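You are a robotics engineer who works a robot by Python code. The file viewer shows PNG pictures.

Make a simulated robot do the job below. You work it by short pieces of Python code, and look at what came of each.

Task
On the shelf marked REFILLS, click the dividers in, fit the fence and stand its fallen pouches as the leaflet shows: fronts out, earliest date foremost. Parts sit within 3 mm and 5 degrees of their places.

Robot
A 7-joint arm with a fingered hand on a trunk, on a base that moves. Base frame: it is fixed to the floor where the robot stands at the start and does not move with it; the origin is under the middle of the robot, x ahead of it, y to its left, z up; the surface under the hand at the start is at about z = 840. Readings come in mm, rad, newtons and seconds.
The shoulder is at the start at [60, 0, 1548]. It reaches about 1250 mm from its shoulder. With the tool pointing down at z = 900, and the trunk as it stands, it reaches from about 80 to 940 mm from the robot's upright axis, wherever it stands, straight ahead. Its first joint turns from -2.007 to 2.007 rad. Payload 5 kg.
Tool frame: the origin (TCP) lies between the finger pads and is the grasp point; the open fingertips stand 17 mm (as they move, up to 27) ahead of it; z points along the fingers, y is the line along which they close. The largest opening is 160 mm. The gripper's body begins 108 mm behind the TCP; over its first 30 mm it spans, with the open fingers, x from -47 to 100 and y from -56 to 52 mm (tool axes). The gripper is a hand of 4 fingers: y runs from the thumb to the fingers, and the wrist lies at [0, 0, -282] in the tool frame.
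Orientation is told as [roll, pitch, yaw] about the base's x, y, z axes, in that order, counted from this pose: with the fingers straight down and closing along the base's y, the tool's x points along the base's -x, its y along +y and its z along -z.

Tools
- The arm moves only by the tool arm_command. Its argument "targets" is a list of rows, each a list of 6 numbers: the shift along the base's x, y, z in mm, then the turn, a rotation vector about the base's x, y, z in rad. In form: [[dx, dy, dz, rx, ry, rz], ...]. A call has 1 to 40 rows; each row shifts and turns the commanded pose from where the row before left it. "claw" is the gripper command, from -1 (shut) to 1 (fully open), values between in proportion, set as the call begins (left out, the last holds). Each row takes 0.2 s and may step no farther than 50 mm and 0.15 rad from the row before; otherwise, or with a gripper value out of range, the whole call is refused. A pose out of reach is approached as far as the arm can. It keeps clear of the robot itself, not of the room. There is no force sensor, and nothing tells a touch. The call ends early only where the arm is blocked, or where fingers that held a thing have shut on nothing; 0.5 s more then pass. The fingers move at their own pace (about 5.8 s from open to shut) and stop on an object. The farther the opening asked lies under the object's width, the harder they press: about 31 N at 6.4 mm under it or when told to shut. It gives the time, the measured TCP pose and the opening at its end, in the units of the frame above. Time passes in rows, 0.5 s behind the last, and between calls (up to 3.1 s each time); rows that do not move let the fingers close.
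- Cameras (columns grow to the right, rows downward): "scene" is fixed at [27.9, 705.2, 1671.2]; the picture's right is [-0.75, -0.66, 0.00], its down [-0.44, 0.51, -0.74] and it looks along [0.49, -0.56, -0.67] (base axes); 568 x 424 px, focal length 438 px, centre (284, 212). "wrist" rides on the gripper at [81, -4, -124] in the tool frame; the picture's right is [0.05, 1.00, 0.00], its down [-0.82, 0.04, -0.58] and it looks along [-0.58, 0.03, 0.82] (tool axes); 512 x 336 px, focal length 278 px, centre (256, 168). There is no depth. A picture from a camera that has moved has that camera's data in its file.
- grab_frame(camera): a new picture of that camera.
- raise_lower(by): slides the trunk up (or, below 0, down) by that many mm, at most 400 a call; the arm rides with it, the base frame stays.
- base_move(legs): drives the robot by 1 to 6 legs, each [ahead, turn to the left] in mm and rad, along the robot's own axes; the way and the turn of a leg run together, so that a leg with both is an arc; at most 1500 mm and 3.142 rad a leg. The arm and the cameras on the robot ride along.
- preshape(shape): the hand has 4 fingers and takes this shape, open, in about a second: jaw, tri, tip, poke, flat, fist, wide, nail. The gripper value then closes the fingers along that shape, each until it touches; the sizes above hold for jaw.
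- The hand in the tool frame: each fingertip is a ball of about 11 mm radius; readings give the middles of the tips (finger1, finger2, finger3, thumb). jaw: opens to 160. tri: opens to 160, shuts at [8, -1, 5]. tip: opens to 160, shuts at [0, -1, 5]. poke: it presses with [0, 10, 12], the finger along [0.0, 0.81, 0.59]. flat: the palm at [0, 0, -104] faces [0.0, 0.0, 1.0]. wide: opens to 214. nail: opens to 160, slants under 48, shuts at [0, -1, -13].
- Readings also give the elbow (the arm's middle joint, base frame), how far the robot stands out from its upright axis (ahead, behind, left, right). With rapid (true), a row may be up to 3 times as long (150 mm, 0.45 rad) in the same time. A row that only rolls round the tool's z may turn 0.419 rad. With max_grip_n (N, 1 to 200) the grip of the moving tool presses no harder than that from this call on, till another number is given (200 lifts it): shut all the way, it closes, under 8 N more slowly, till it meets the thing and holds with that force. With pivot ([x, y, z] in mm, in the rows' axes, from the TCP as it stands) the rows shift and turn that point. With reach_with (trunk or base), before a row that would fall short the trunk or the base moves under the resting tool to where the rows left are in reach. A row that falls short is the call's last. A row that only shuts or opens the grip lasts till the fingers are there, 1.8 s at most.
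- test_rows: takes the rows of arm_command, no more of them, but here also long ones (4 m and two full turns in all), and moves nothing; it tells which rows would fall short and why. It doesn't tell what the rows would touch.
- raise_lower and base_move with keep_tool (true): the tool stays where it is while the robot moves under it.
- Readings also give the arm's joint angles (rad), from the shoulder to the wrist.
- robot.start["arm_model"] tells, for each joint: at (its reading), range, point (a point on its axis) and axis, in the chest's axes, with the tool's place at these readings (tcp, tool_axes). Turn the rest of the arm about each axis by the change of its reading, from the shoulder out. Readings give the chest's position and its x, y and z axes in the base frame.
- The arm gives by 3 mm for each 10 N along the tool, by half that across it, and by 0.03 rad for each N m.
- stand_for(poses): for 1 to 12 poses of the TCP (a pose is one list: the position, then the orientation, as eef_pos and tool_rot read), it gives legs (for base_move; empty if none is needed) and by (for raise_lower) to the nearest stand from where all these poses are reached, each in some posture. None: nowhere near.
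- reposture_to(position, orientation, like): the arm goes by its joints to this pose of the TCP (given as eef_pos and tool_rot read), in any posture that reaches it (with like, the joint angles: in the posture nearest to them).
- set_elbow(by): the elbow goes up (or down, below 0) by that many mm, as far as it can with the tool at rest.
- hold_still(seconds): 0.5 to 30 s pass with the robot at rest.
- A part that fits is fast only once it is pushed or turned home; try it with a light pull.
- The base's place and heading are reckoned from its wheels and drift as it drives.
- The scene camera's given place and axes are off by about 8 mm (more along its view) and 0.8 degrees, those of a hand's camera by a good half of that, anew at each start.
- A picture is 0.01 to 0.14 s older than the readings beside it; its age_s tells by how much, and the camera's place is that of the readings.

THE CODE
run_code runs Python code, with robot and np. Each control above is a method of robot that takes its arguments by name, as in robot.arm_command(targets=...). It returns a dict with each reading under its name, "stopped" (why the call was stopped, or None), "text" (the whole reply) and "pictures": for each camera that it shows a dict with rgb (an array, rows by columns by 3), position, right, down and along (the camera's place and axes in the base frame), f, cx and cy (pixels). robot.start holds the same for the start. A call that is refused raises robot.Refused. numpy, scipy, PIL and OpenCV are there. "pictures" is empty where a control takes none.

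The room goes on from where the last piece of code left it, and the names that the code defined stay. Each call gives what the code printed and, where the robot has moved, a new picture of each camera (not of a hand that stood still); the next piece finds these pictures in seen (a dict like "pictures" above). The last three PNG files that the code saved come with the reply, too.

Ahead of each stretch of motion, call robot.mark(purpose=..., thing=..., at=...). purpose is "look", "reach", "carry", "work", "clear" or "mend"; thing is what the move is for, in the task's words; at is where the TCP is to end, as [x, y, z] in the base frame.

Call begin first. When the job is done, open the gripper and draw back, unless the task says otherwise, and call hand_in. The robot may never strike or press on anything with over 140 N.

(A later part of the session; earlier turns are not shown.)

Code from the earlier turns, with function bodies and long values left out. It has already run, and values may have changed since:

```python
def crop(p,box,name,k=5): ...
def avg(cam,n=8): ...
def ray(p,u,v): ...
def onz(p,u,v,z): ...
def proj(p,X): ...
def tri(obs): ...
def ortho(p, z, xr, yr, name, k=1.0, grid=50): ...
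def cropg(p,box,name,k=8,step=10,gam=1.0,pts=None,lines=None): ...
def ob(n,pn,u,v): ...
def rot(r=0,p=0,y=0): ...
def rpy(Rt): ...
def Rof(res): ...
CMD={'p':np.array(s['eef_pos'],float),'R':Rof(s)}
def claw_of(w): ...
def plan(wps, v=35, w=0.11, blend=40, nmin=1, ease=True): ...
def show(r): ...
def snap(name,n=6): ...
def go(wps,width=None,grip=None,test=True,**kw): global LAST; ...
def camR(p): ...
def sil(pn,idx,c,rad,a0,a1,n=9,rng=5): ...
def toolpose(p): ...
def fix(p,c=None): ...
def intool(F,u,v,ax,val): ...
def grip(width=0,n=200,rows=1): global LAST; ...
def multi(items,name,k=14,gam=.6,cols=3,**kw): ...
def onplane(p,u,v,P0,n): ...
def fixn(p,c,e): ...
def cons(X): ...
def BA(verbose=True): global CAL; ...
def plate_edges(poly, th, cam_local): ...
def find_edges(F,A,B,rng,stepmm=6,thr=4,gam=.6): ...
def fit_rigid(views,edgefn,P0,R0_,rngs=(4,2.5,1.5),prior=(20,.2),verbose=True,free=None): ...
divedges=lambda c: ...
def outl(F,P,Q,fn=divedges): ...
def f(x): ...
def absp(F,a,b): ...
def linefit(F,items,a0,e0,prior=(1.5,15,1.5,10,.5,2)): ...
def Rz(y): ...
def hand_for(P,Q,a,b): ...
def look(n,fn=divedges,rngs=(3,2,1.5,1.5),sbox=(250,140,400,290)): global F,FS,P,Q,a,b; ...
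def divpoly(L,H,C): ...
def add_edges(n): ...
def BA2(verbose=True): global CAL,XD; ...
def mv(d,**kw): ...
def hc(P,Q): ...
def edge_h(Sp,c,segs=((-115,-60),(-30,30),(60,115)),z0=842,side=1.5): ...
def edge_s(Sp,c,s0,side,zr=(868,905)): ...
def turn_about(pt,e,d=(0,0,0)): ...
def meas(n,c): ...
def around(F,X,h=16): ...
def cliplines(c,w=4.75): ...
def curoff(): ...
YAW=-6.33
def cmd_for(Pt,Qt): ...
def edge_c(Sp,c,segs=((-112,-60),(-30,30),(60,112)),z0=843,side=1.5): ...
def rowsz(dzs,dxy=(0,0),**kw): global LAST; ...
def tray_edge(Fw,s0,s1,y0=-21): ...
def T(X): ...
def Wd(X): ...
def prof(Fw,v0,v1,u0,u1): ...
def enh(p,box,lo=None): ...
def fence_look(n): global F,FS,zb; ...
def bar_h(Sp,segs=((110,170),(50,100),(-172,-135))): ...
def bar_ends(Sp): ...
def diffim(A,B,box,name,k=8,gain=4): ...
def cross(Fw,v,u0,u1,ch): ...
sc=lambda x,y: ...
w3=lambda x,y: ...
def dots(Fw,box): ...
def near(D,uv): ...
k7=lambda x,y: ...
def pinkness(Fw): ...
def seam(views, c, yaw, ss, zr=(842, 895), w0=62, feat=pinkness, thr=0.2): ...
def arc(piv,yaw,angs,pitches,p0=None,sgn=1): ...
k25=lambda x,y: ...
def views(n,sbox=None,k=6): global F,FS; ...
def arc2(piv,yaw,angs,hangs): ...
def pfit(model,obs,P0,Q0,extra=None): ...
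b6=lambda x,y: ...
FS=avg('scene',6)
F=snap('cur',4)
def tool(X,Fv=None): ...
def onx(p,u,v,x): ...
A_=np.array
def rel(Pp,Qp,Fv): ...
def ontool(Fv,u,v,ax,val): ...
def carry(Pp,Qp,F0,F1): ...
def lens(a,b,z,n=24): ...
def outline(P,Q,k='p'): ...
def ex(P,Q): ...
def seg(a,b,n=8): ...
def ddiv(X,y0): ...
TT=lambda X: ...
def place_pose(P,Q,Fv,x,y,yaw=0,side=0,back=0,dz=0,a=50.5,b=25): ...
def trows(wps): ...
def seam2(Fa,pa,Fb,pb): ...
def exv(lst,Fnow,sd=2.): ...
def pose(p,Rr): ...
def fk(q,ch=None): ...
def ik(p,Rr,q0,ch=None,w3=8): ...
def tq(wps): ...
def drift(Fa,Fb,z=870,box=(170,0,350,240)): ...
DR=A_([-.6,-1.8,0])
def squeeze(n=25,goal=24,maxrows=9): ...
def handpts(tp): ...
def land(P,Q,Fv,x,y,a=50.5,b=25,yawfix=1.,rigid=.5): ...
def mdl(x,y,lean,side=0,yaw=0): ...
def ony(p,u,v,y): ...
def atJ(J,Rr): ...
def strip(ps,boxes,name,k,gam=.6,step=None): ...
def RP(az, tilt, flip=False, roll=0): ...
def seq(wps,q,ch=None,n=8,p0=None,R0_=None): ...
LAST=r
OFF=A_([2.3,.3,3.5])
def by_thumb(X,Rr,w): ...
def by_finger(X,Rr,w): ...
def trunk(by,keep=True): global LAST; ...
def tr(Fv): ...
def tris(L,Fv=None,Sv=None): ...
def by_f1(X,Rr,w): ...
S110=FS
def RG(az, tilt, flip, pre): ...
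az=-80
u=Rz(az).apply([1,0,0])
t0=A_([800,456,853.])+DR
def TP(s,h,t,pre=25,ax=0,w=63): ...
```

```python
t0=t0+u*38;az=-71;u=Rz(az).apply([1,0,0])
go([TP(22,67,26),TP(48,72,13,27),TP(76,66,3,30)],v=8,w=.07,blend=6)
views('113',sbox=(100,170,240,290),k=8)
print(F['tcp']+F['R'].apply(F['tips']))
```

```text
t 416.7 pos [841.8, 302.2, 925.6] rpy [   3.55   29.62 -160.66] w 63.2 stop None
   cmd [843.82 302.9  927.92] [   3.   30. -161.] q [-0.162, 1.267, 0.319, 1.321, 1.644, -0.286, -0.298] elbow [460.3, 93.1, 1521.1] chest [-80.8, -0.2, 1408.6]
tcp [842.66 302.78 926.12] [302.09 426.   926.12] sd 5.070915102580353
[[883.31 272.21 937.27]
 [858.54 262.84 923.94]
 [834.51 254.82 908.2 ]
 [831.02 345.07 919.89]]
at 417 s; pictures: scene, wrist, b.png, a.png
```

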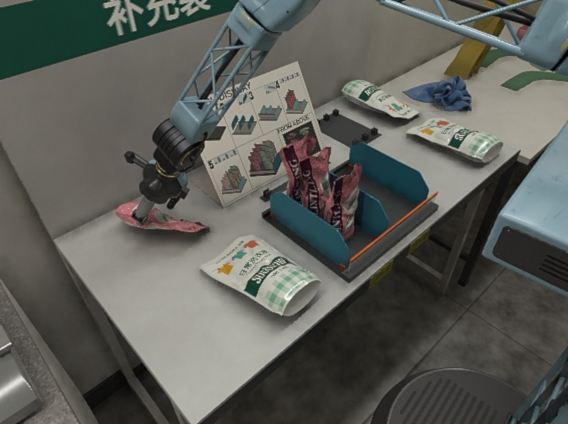

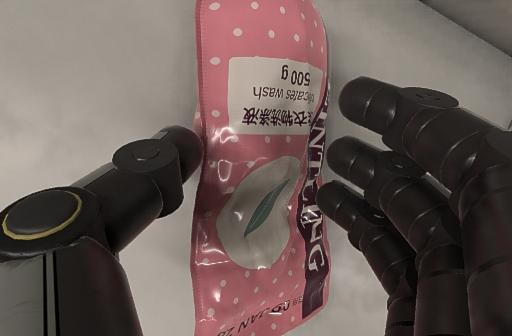

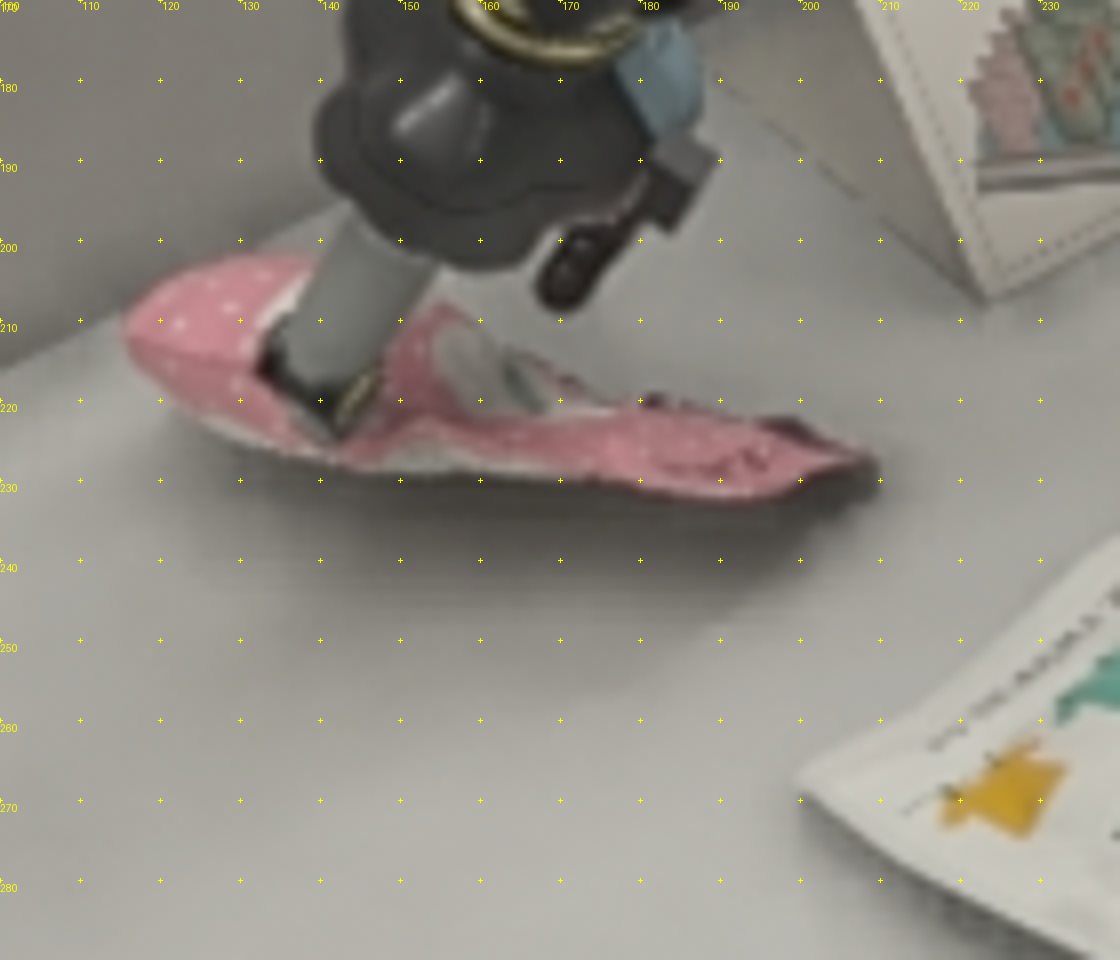

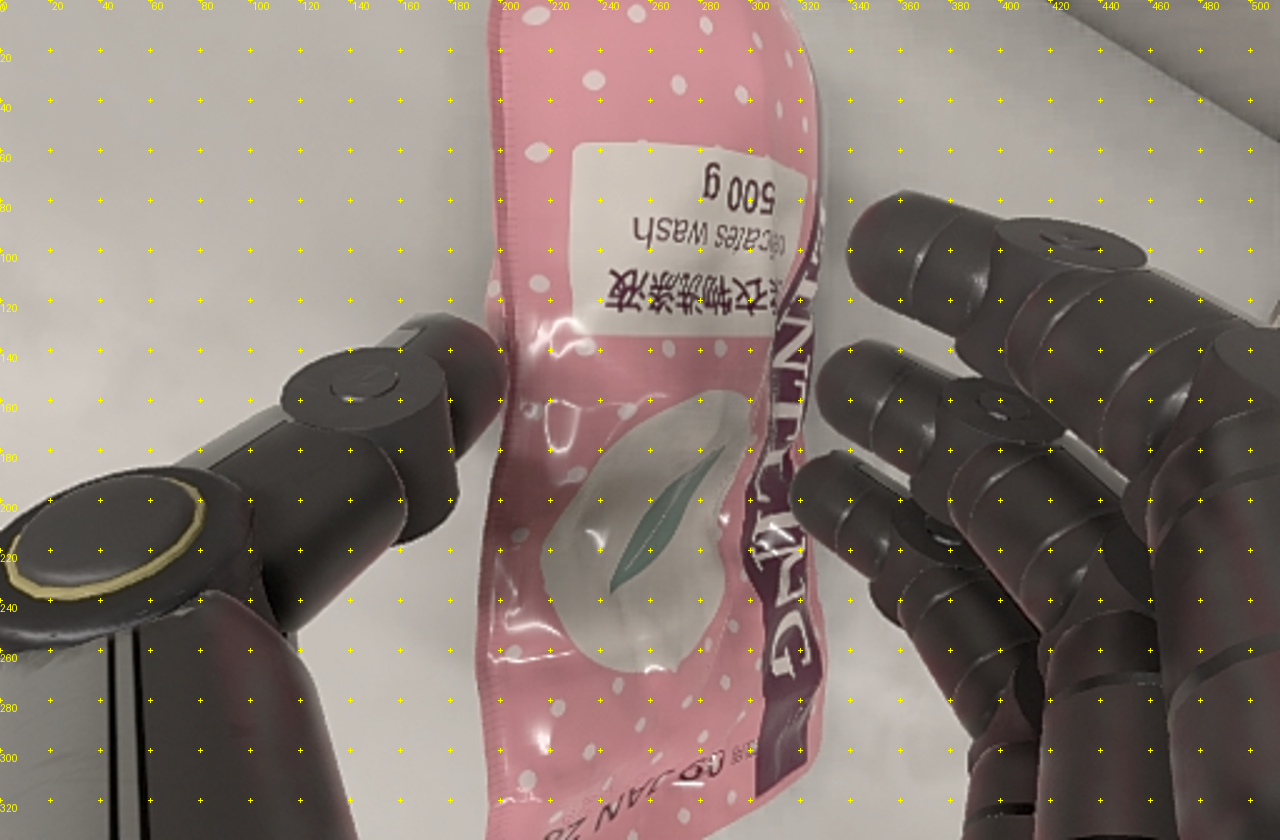

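```python
go([TP(88,74,14,30),TP(108,87,22,30)],v=5,w=.06,blend=4)
views('114',sbox=(100,160,240,280),k=8)
print(F['tcp']+F['R'].apply(F['tips']))
```

```text
t 419.4 pos [844.9, 272.3, 957.3] rpy [  22.12   29.85 -160.71] w 62.8 stop None
   cmd [846.24 274.63 960.88] [  22.   30. -161.] q [-0.309, 1.234, 0.209, 1.314, 1.635, -0.581, -0.147] elbow [437.7, 156.6, 1533.8] chest [-80.5, -0.5, 1408.6]
tcp [845.73 274.24 957.35] [308.3  397.97 957.35] sd 5.618690144363383
[[879.45 241.92 980.39]
 [854.4  233.23 967.12]
 [830.49 225.06 951.27]
 [842.23 314.59 939.4 ]]
at 419 s; pictures: scene, wrist, b.png, a.png
```

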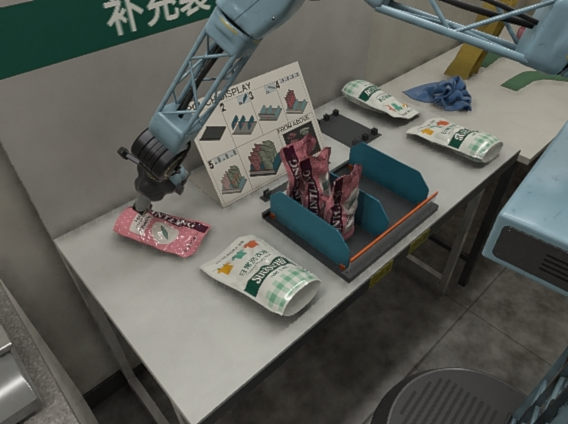

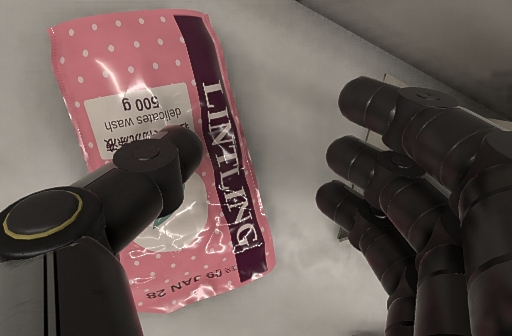

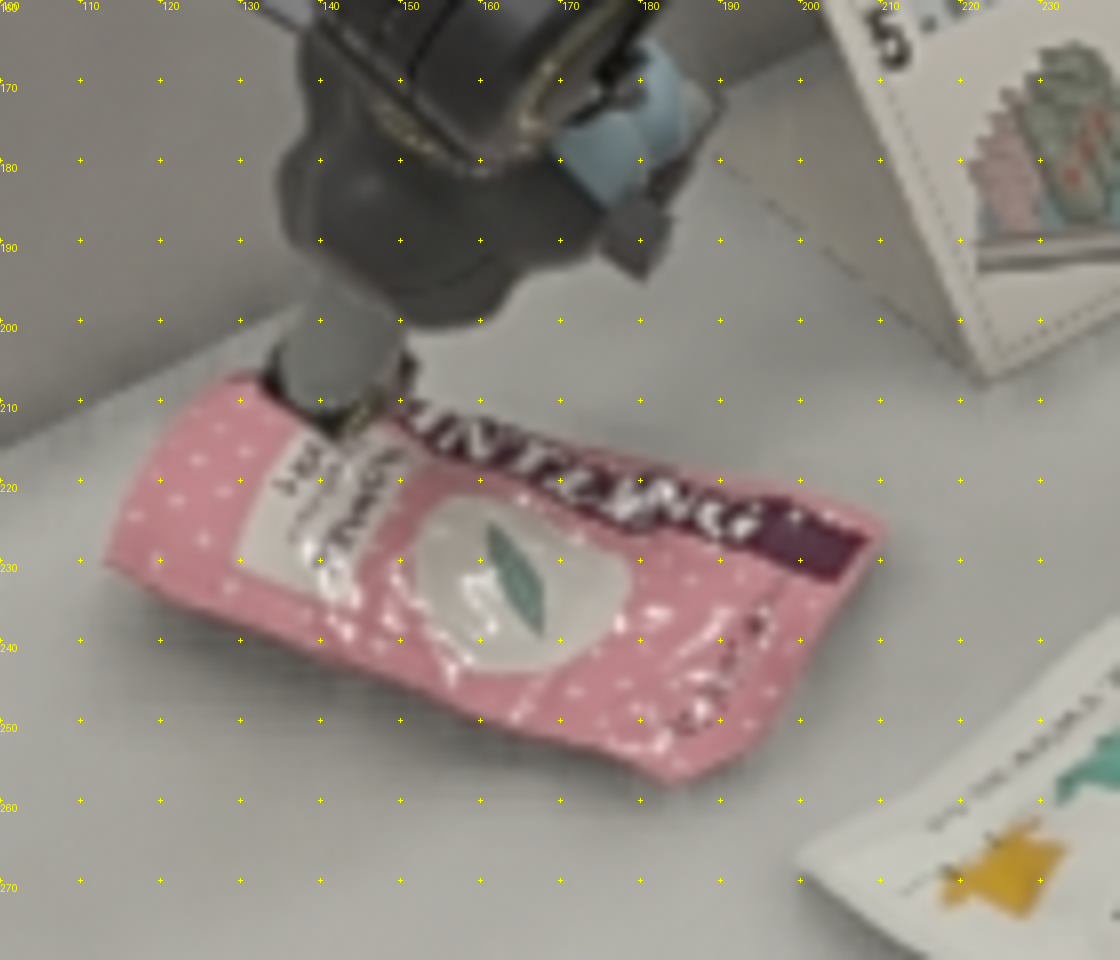

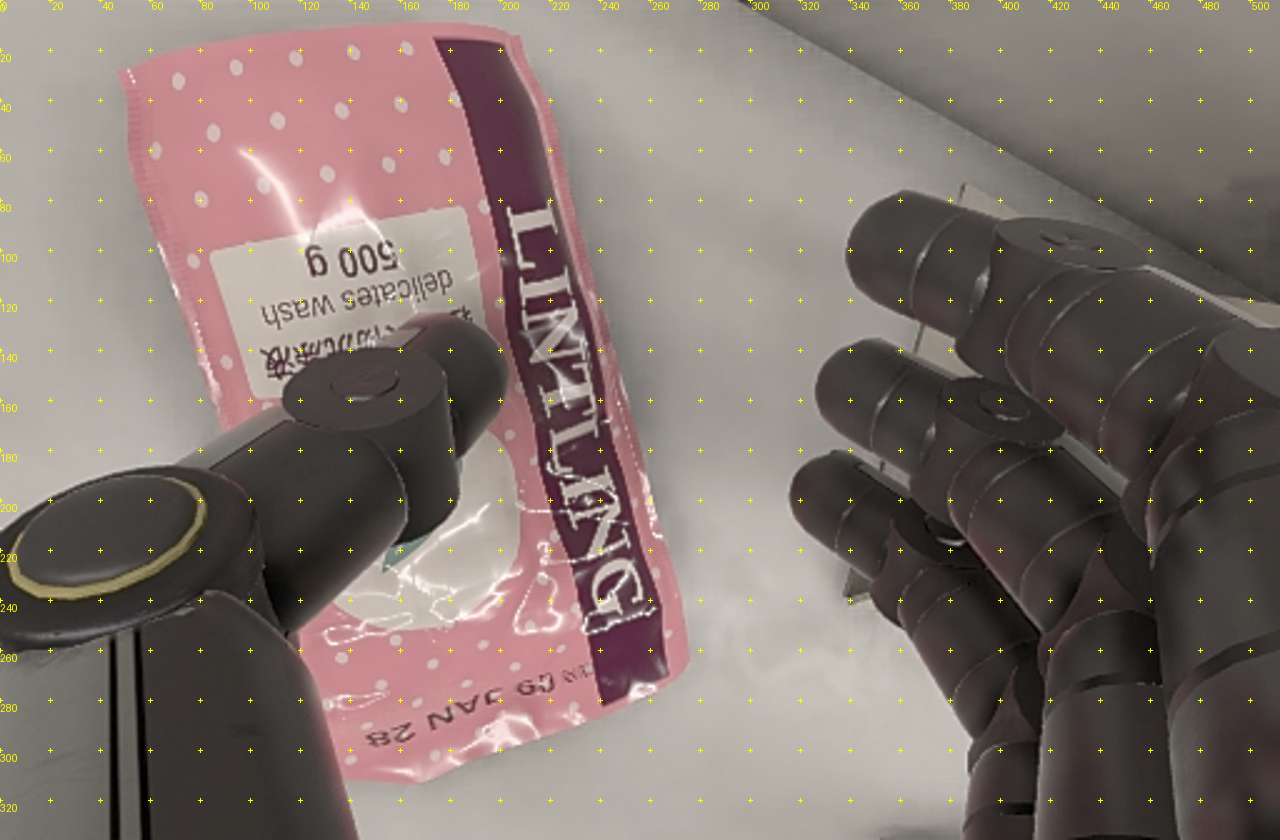

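```python
o=tris([('BR',(48,29),(113,230.5)),('labBR',(84,100),(129,230.5)),('leaft',(153,229),(168,240)),('PR',(241,283),(204.5,233)),('Pl',(267,270),(208.5,228)),('labTR',(102,160),(141,235))])
print('CL',onz(FS,184,258.5,848),'TL',onz(FS,211,226,848),'BL',onz(tr(F),205,13,868))
cropg(FS,(140,270,380,424),'a.png',6,step=10,gam=.8,lines=[[Wd([-190,-200,840]),Wd([-190,700,840])]])
cropg(FS,(30,200,220,424),'b.png',5,step=10,gam=.8,lines=[[Wd([-190,700,840]),Wd([400,700,840])]])
```

```text
BR [903.  397.1 877.1] T [351.7 526.4 877.1] [array([1.2, 1.4]), array([-0.3, -0.1])] tool [  40.8 -132.5   71.3]
labBR [865.1 372.1 882.1] T [316.8 497.4 882.1] [array([0.5, 0.4]), array([-0.1, -0. ])] tool [   5.1 -112.2   51.3]
leaft [781.  318.  859.6] T [239.1 434.4 859.6] [array([0.7, 0.3]), array([-0.2,  0.1])] tool [-90.4 -79.4  33.5]
PR [734.6 234.9 851.1] T [202.2 346.6 851.1] [array([0.6, 0.2]), array([-0.1,  0.1])] tool [-156.1  -10.    31.6]
Pl [745.4 210.3 846.2] T [215.7 323.4 846.2] [array([-1.1, -0.3]), array([ 0.3, -0.3])] tool [-156.6   12.8   46.7]
labTR [830.2 359.  878.5] T [283.5 480.5 878.5] [array([-1.8, -1.2]), array([ 0.5, -0.1])] tool [ -29.  -105.5   37.4]
CL [708.74 326.58 848.  ] TL [744.1  203.04 848.  ] BL [949.74 306.99 868.  ]
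at 419 s; pictures: a.png, b.png
```

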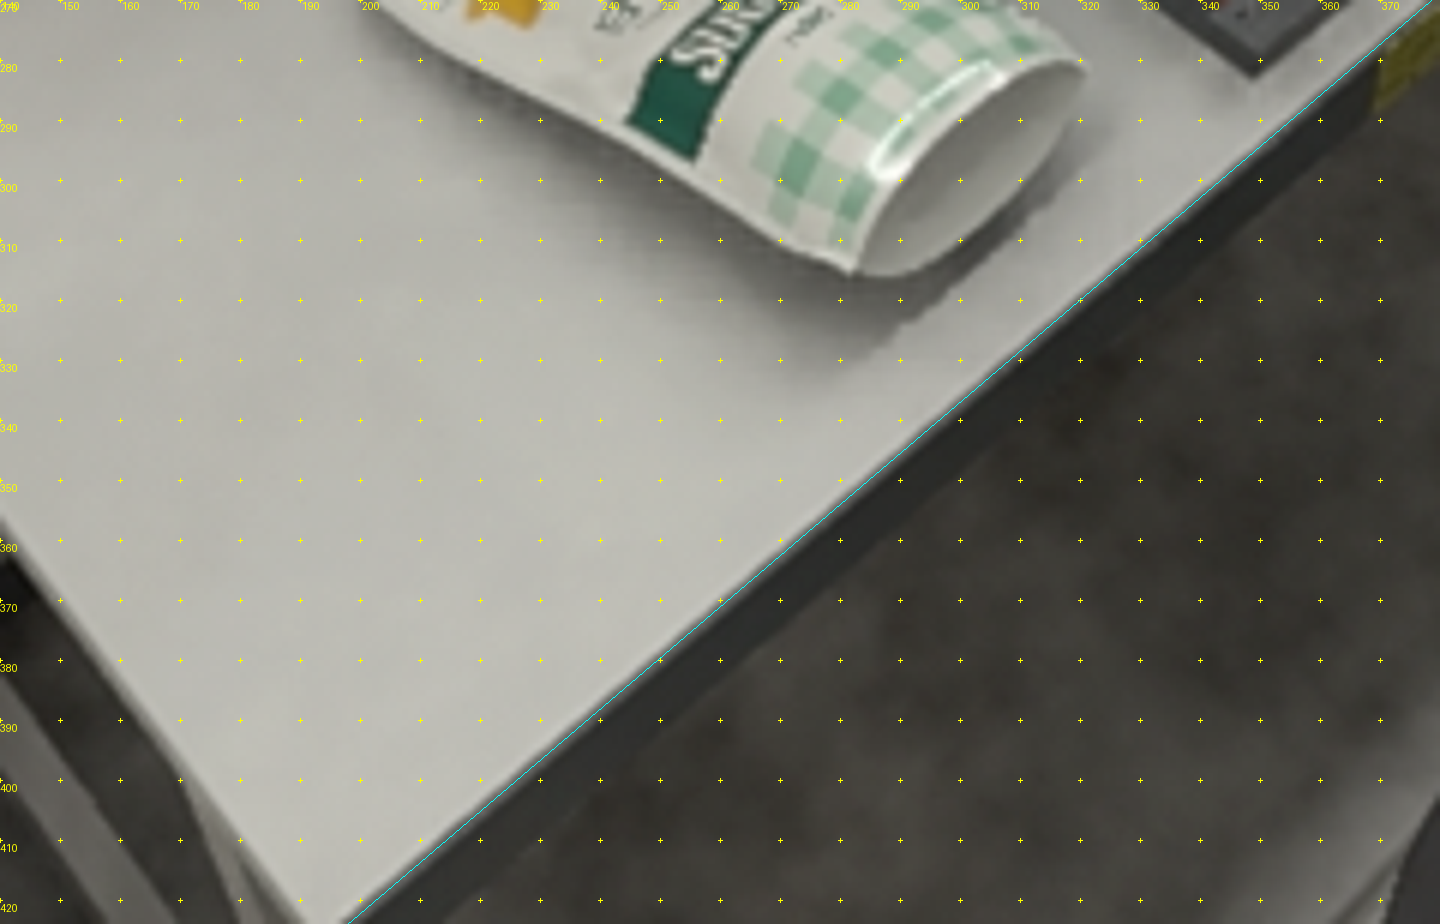

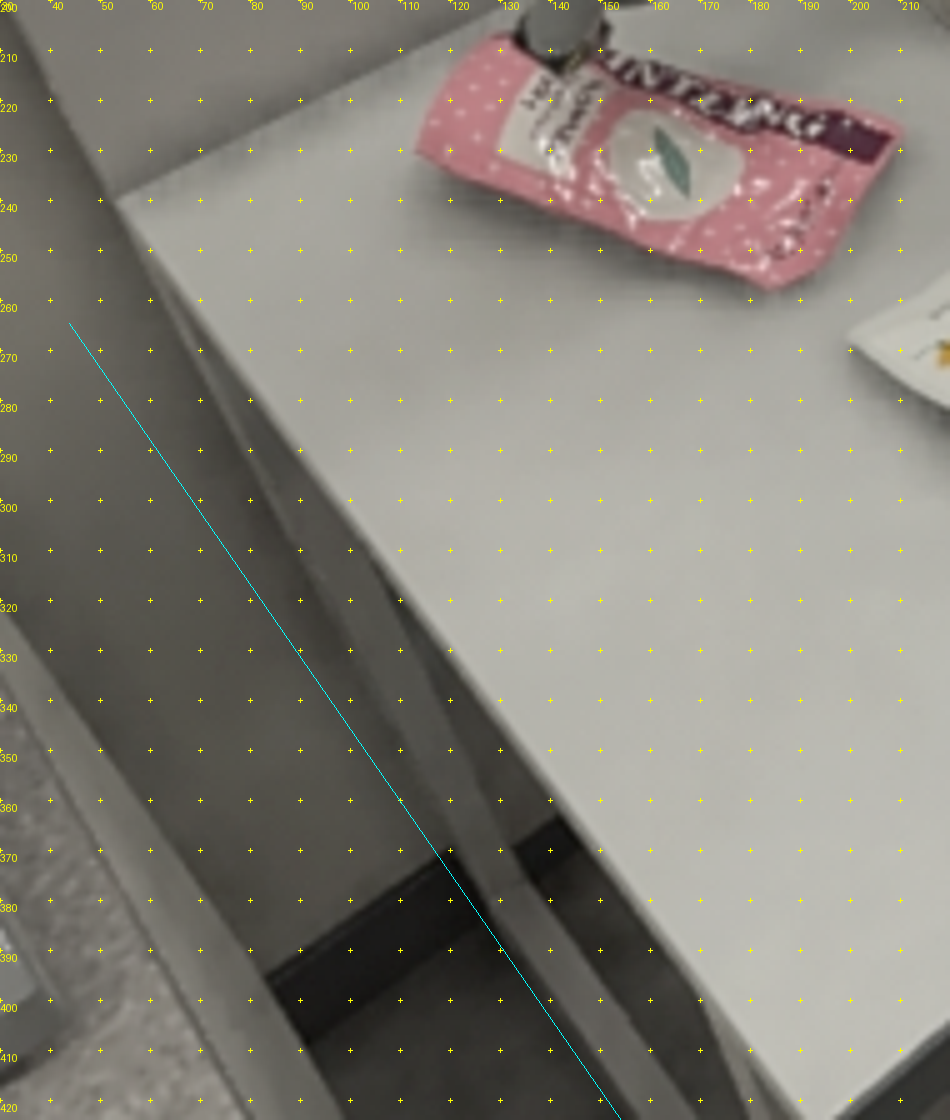

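```python
az=23.4-90
Rb=RG(az,0,False,12);pb=A_([857,322,885.])+DR-Rb.apply([0,0,5])+OFF
Rc=RG(YAW-90,0,False,12);pc=Wd([275,535,885.])+DR-Rc.apply([0,0,5])+OFF;pd=Wd([-88,535,885.])+DR-Rc.apply([0,0,5])+OFF
print(pb,tq([(pb+[0,0,25],Rb),(pb,Rb),(pc,Rc),(pd,Rc)]))
robot.mark(purpose='mend',thing='pink pouch 09 JAN 28',at=[float(x) for x in pb])
go([(pb+[0,0,28],Rb),(pb,Rb)],width=55,v=14,w=.09,blend=10)
Fa=fix(snap('W115a',1))
robot.mark(purpose='work',thing='pink pouch 09 JAN 28',at=[float(x) for x in pd])
go([(pc,Rc)],v=18,w=.08)
views('115',sbox=(70,180,230,320),k=7)
strip([Fa,F],(0,0,512,336),'a.png',1.4)
print(F['tcp']+F['R'].apply(F['tips']))
```

```text
[857.75 320.09 893.39] ok
t 421.6 pos [857.8, 318.9, 894.2] rpy [   0.11   11.97 -156.7 ] w 55.0 stop None
   cmd [857.75 320.09 893.39] [   0.    12.  -156.6] q [-0.061, 1.536, 0.742, 0.859, 2.126, -0.81, -1.21] elbow [476.0, 59.3, 1395.3] chest [-82.2, 0.4, 1409.0]
t 423.9 pos [827.9, 409.1, 892.6] rpy [  0.29  11.8  173.95] w 51.4 stop None
   cmd [828.41 412.72 893.39] [  0.    12.   173.67] q [-0.276, 1.546, 0.618, 0.735, 2.185, -0.895, -0.592] elbow [452.1, 161.9, 1382.7] chest [-81.9, 0.1, 1408.7]
tcp [830.22 410.37 892.38] [277.87 531.57 892.38] sd 5.163338850846366
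[[856.69 370.93 893.72]
 [827.72 370.76 885.3 ]
 [798.09 373.9  881.24]
 [834.76 446.46 887.94]]
at 424 s; pictures: scene, wrist, b.png, a.png
```

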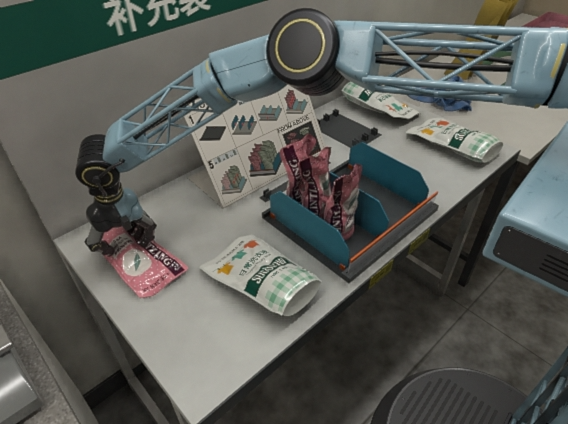

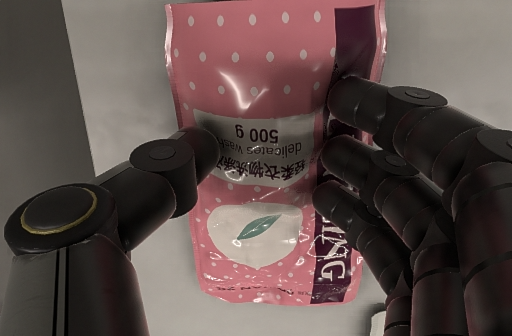

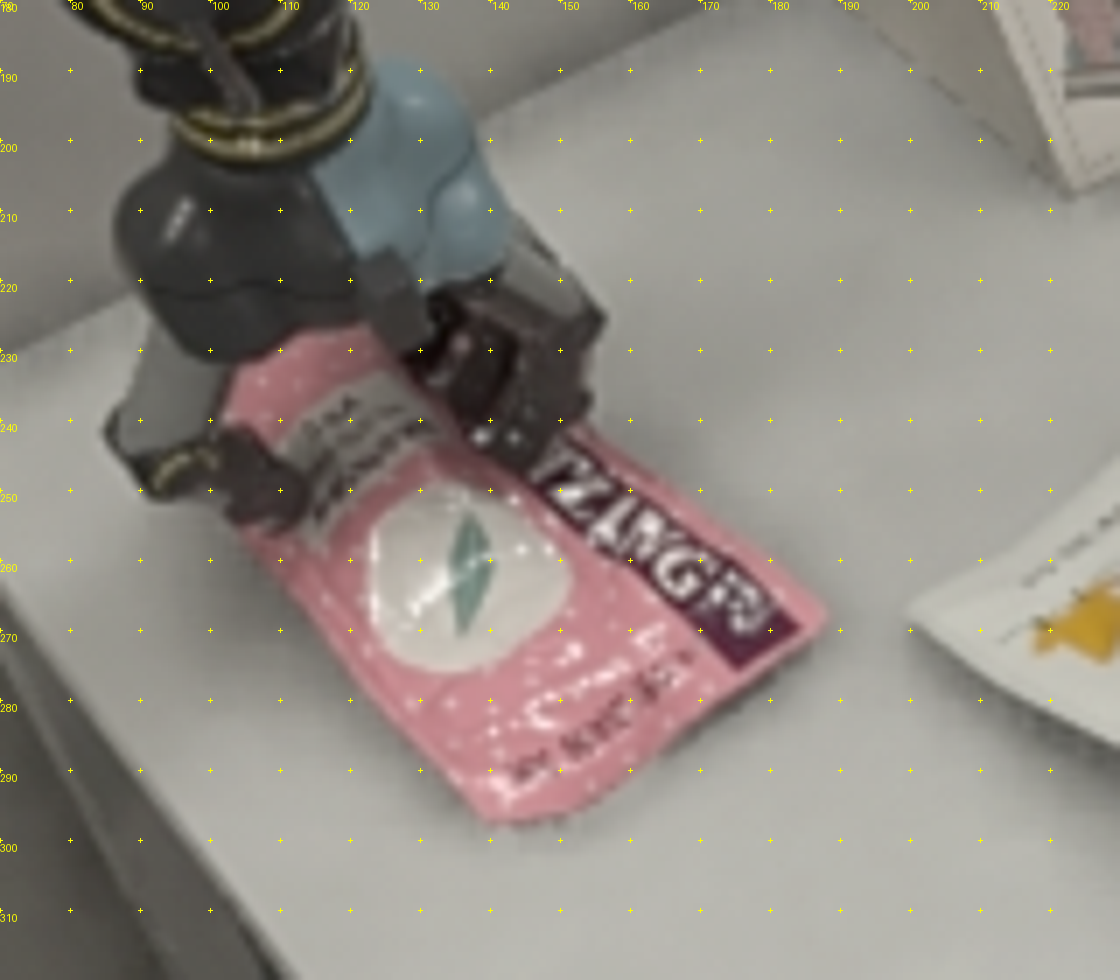

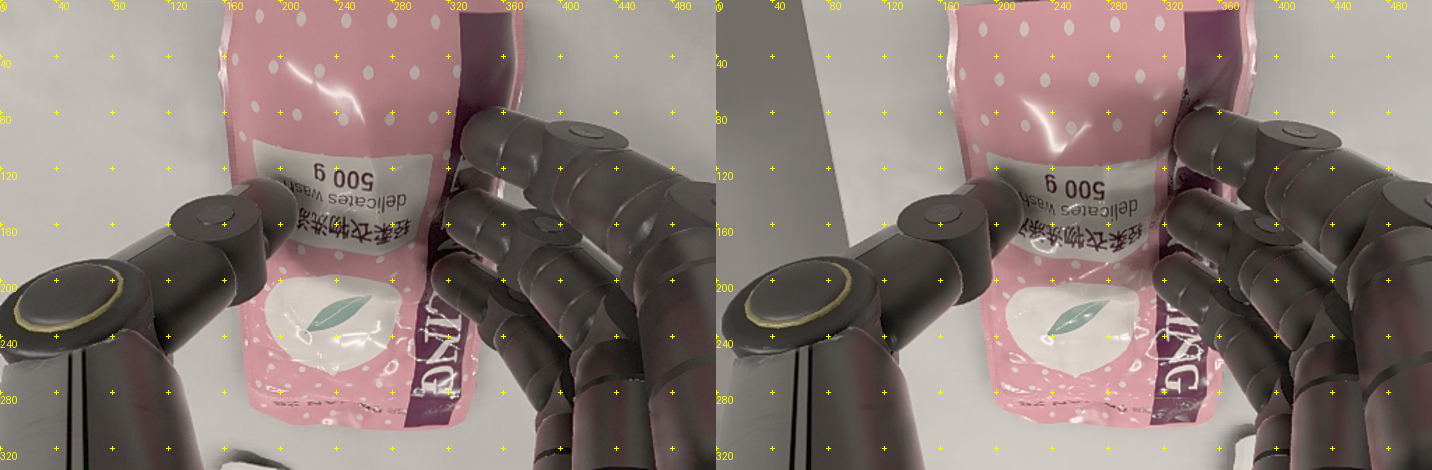

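```python
print(T(onz(FS,188,268,848)),T(onz(FS,139,297.5,848)),T(onz(FS,165,286,848)))
pd=Wd([-84,548,885.])+DR-Rc.apply([0,0,5])+OFF
go([(Wd([240,556,885.])+DR-Rc.apply([0,0,5])+OFF,Rc),(pd,Rc)],v=26,blend=25)
views('116',sbox=(150,260,340,424),k=6)
print(F['tcp']+F['R'].apply(F['tips']))
```

```text
[133.16 445.16 848.  ] [136.6  577.93 848.  ] [124.   516.19 848.  ]
t 427.5 pos [473.1, 467.0, 892.8] rpy [  0.    12.15 173.95] w 52.2 stop None
   cmd [473.03 465.22 893.39] [  0.    12.   173.67] q [-0.6, 1.131, 0.286, 1.737, 1.874, -0.431, 0.45] elbow [357.2, 278.4, 1582.2] chest [-81.9, 0.5, 1409.0]
tcp [476.05 467.03 892.08] [-80.39 548.83 892.08] sd 2.062082530128904
[[503.08 427.85 893.33]
 [473.12 429.31 886.07]
 [444.56 430.43 879.32]
 [480.35 504.98 888.36]]
at 428 s; pictures: scene, wrist, b.png, a.png
```

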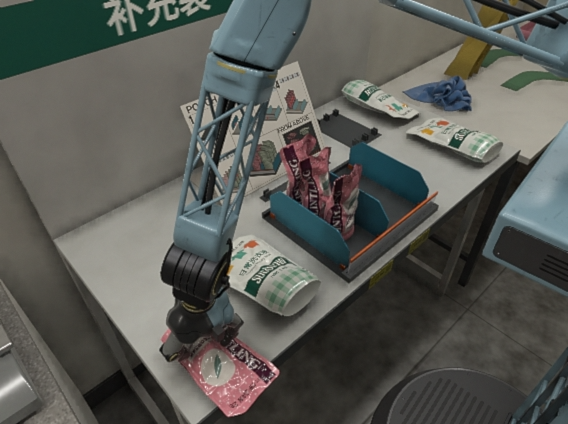

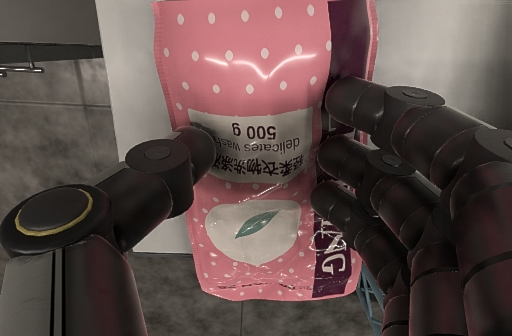

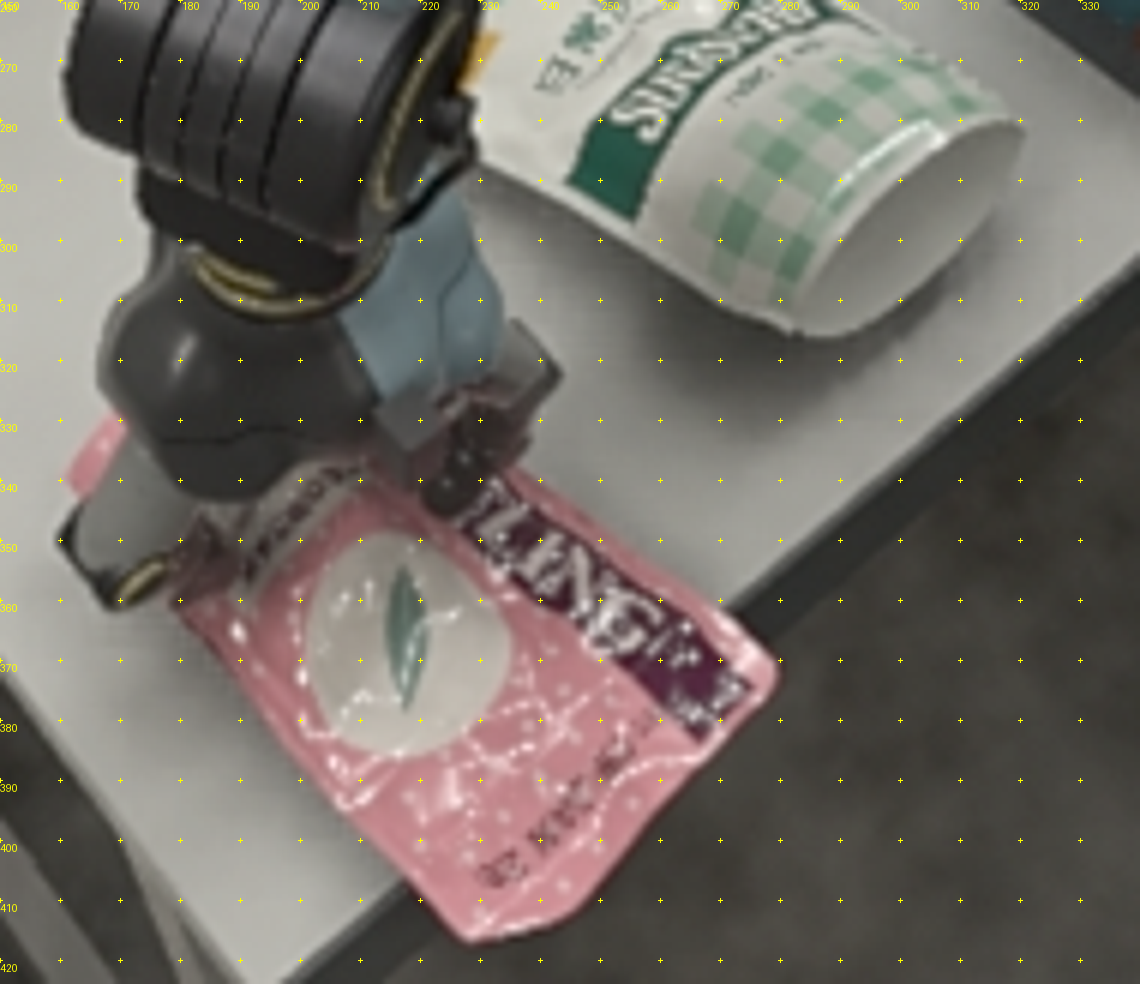

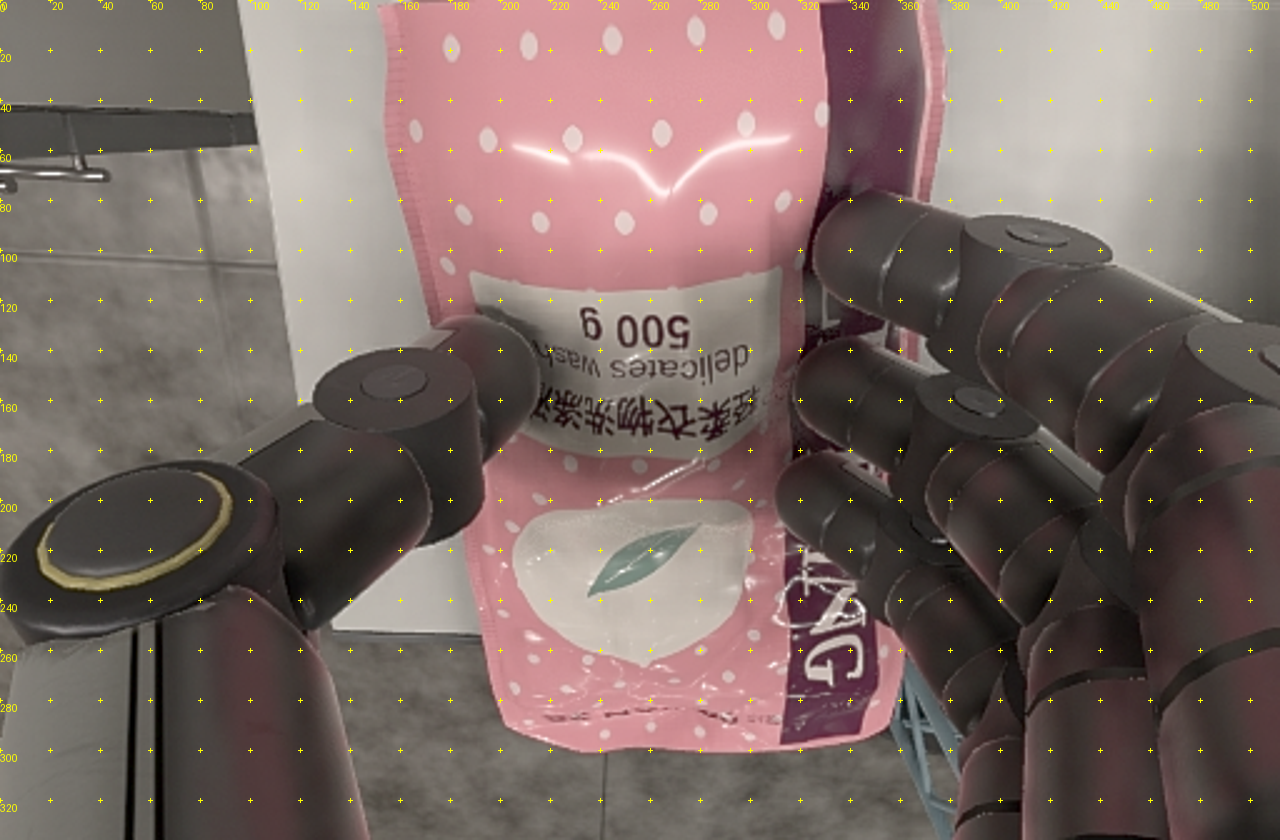

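```python
o=tris([('CL',(202,290),(228,417)),('PR',(312,298),(266.5,383.5)),('leaft',(235,238),(217.5,378.5)),('leafb',(281,210),(217,354)),('cut',(232,300.5),(245,412.5)),('TL',(356,292),(280,372.5))])
q=A_(LAST['joint angles']);ch=A_(LAST['chest position'])
for dz in (0,110,220):
    print(dz);c=ch+[0,0,dz];q0,e=ik(CMD['p'],CMD['R'],q,c)
    path=[(Wd([-150,545,950]),RG(-70,15,False,15)),(Wd([-285,533,880]),RP(-2,55)),(Wd([-205,537,852]),RP(-2,58)),(Wd([-150,537,990]),RP(-2,35)),(Wd([-90,500,1120]),RP(-20,10)),(Wd([-120,330,1230]),rot(0,15,174)),(Wd([-125,88,1150]),RP(YAW,15,True)),(Wd([-110,88,1025]),RP(YAW,15,True))]
    seq(path,q0,c)
```

```text
CL [342.7 526.6 843.8] T [-219.5  593.4  843.8] [array([-0.1, -0. ]), array([ 0.1, -0. ])] tool [-146.3  -43.4   18.2]
PR [330.3 433.8 847.8] T [-221.6  499.7  847.8] [array([0., 0.]), array([-0., -0.])] tool [-147.9   50.3   14.1]
leaft [405.8 492.2 859.6] T [-153.   566.1  859.6] [array([0., 0.]), array([-0., -0.])] tool [-78.1 -15.8  16.6]
leafb [436.8 461.4 875.9] T [-118.8  538.9  875.9] [array([-1.1, -0.2]), array([ 0.3, -0.2])] tool [-41.3  11.6   7.8]
cut [325.5 501.3 841.7] T [-233.8  566.3  841.7] [array([1.7, 0.5]), array([-0.7,  0.5])] tool [-160.8  -16.4   17.4]
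TL [327.6 395.4 841.4] T [-220.   461.3  841.4] [array([-1.7, -0.3]), array([ 0.4, -0.6])] tool [-147.9   88.7   20.7]
0
[406. 471. 950.] [-0.76  1.03  0.29  1.85  1.84 -0.63  0.24] 0.0 elbow [ 295.  319. 1631.] wrist [ 315.  515. 1213.]
[271. 474. 880.] [-1.16  1.33  0.28  1.96  1.26 -1.26  0.05] 0.0 elbow [ 163.  460. 1487.] wrist [  40.  482. 1042.]
[351. 469. 852.] [-1.02  1.41  0.27  1.87  1.12 -1.31 -0.  ] 0.0 elbow [ 228.  433. 1447.] wrist [ 112.  477. 1001.]
[406. 463. 990.] [-0.81  0.96  0.28  2.06  1.26 -0.76 -0.35] 0.0 elbow [ 267.  324. 1660.] wrist [ 244.  469. 1221.]
[ 461.  420. 1120.] [-0.55  0.7   0.29  1.93  2.46 -0.56 -1.43] 0.0 elbow [ 271.  196. 1766.] wrist [ 415.  436. 1397.]
[ 413.  254. 1230.] [-0.37  0.28  0.28  2.34  2.47 -0.41 -0.23] 0.0 elbow [ 141.   77. 1877.] wrist [ 340.  262. 1502.]
[ 381.   14. 1150.] [ 0.18  0.36  0.27  2.57  1.68 -0.14  1.61] 19.1 elbow [ 190.  -27. 1862.] wrist [ 334.   24. 1426.]
[ 396.   12. 1025.] [ 0.24  0.74  0.3   2.55  0.53 -0.45  2.7 ] 18.0 elbow [ 337.  -72. 1750.] wrist [ 323.   20. 1297.]
110
[406. 471. 950.] [-0.76  1.24  0.28  1.74  1.66 -0.62  0.38] 0.0 elbow [ 322.  344. 1643.] wrist [ 315.  515. 1213.]
[271. 474. 880.] [-1.16  1.55  0.27  1.75  1.2  -1.27  0.06] 0.0 elbow [ 167.  464. 1486.] wrist [  40.  482. 1042.]
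[351. 469. 852.] [-1.03  1.63  0.27  1.65  1.07 -1.31 -0.01] 0.0 elbow [ 226.  430. 1447.] wrist [ 112.  477. 1001.]
[406. 463. 990.] [-0.81  1.19  0.27  1.94  1.12 -0.81 -0.23] 0.0 elbow [ 300.  356. 1666.] wrist [ 244.  469. 1221.]
[ 461.  420. 1120.] [-0.56  0.89  0.29  1.9   2.19 -0.47 -1.18] 0.0 elbow [ 323.  230. 1801.] wrist [ 415.  436. 1397.]
[ 413.  254. 1230.] [-0.39  0.52  0.26  2.36  1.79 -0.31  0.45] 0.0 elbow [ 238.  119. 1931.] wrist [ 340.  262. 1502.]
[ 381.   14. 1150.] [ 0.22  0.69  0.3   2.57  0.58 -0.4   2.67] 9.6 elbow [ 324.  -64. 1876.] wrist [ 321.   23. 1421.]
[ 396.   12. 1025.] [ 0.27  1.05  0.3   2.44  0.42 -0.64  2.73] 4.6 elbow [ 419. -106. 1732.] wrist [ 323.   20. 1297.]
220
[406. 471. 950.] [-0.76  1.45  0.28  1.56  1.56 -0.62  0.44] 0.0 elbow [ 332.  355. 1647.] wrist [ 315.  515. 1213.]
[271. 474. 880.] [-1.17  1.77  0.27  1.5   1.16 -1.25  0.02] 0.0 elbow [ 157.  447. 1488.] wrist [  40.  482. 1042.]
[351. 469. 852.] [-1.04  1.85  0.26  1.37  1.04 -1.27 -0.06] 0.0 elbow [ 205.  410. 1450.] wrist [ 112.  477. 1001.]
[406. 463. 990.] [-0.81  1.41  0.26  1.77  1.03 -0.84 -0.18] 0.0 elbow [ 315.  369. 1667.] wrist [ 244.  469. 1221.]
[ 461.  420. 1120.] [-0.56  1.09  0.28  1.82  1.92 -0.42 -0.94] 0.0 elbow [ 364.  257. 1821.] wrist [ 415.  436. 1397.]
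[ 413.  254. 1230.] [-0.37  0.79  0.28  2.32  1.15 -0.39  1.06] 0.0 elbow [ 331.  150. 1951.] wrist [ 340.  262. 1502.]
[ 381.   14. 1150.] [ 0.27  1.02  0.31  2.49  0.42 -0.66  2.74] 0.0 elbow [ 413. -105. 1855.] wrist [ 308.   22. 1422.]
[ 396.   12. 1025.] [ 0.32  1.32  0.3   2.28  0.37 -0.76  2.66] 0.0 elbow [ 452. -140. 1712.] wrist [ 323.   20. 1297.]
at 428 s; pictures: none, as the robot has not moved
```

```python
Rp=RP(-1.5,58)
mv([-18,0,0],v=9)
pg=Wd([-214,530,850])+DR+OFF
robot.mark(purpose='reach',thing='pink pouch 09 JAN 28',at=[float(x) for x in pg])
go([(CMD['p']+[0,0,32],None),(Wd([-190,535,935]),RG(-45,30,False,12)),(Wd([-268,526,890]),Rp),(Wd([-262,526,853])+DR,Rp)],width=56,v=22,w=.13,blend=18)
views('117',sbox=(150,260,340,424),k=6)
print(T(F['tcp']+F['R'].apply(F['tips'][3])))
```

```text
t 428.8 pos [456.2, 467.8, 893.1] rpy [  0.11  12.03 174.06] w 52.2 stop None
   cmd [455.14 467.2  893.39] [  0.    12.   173.67] q [-0.637, 1.117, 0.262, 1.766, 1.869, -0.412, 0.494] elbow [346.7, 286.9, 1591.2] chest [-81.2, -0.5, 1406.9]
t 433.3 pos [289.8, 462.5, 848.9] rpy [ 57.98  -0.34 -91.79] w 56.1 stop None
   cmd [292.43 462.56 853.  ] [ 58.    0.  -91.5] q [-1.337, 1.377, 0.077, 1.908, 1.326, -1.115, 0.136] elbow [89.7, 484.9, 1459.6] chest [-81.1, -0.3, 1407.0]
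tcp [290.12 463.84 849.57] [-264.83  525.16  849.57] sd 2.2665884987542886
[-282.95  523.86  813.52]
at 433 s; pictures: scene, wrist, b.png, a.png
```

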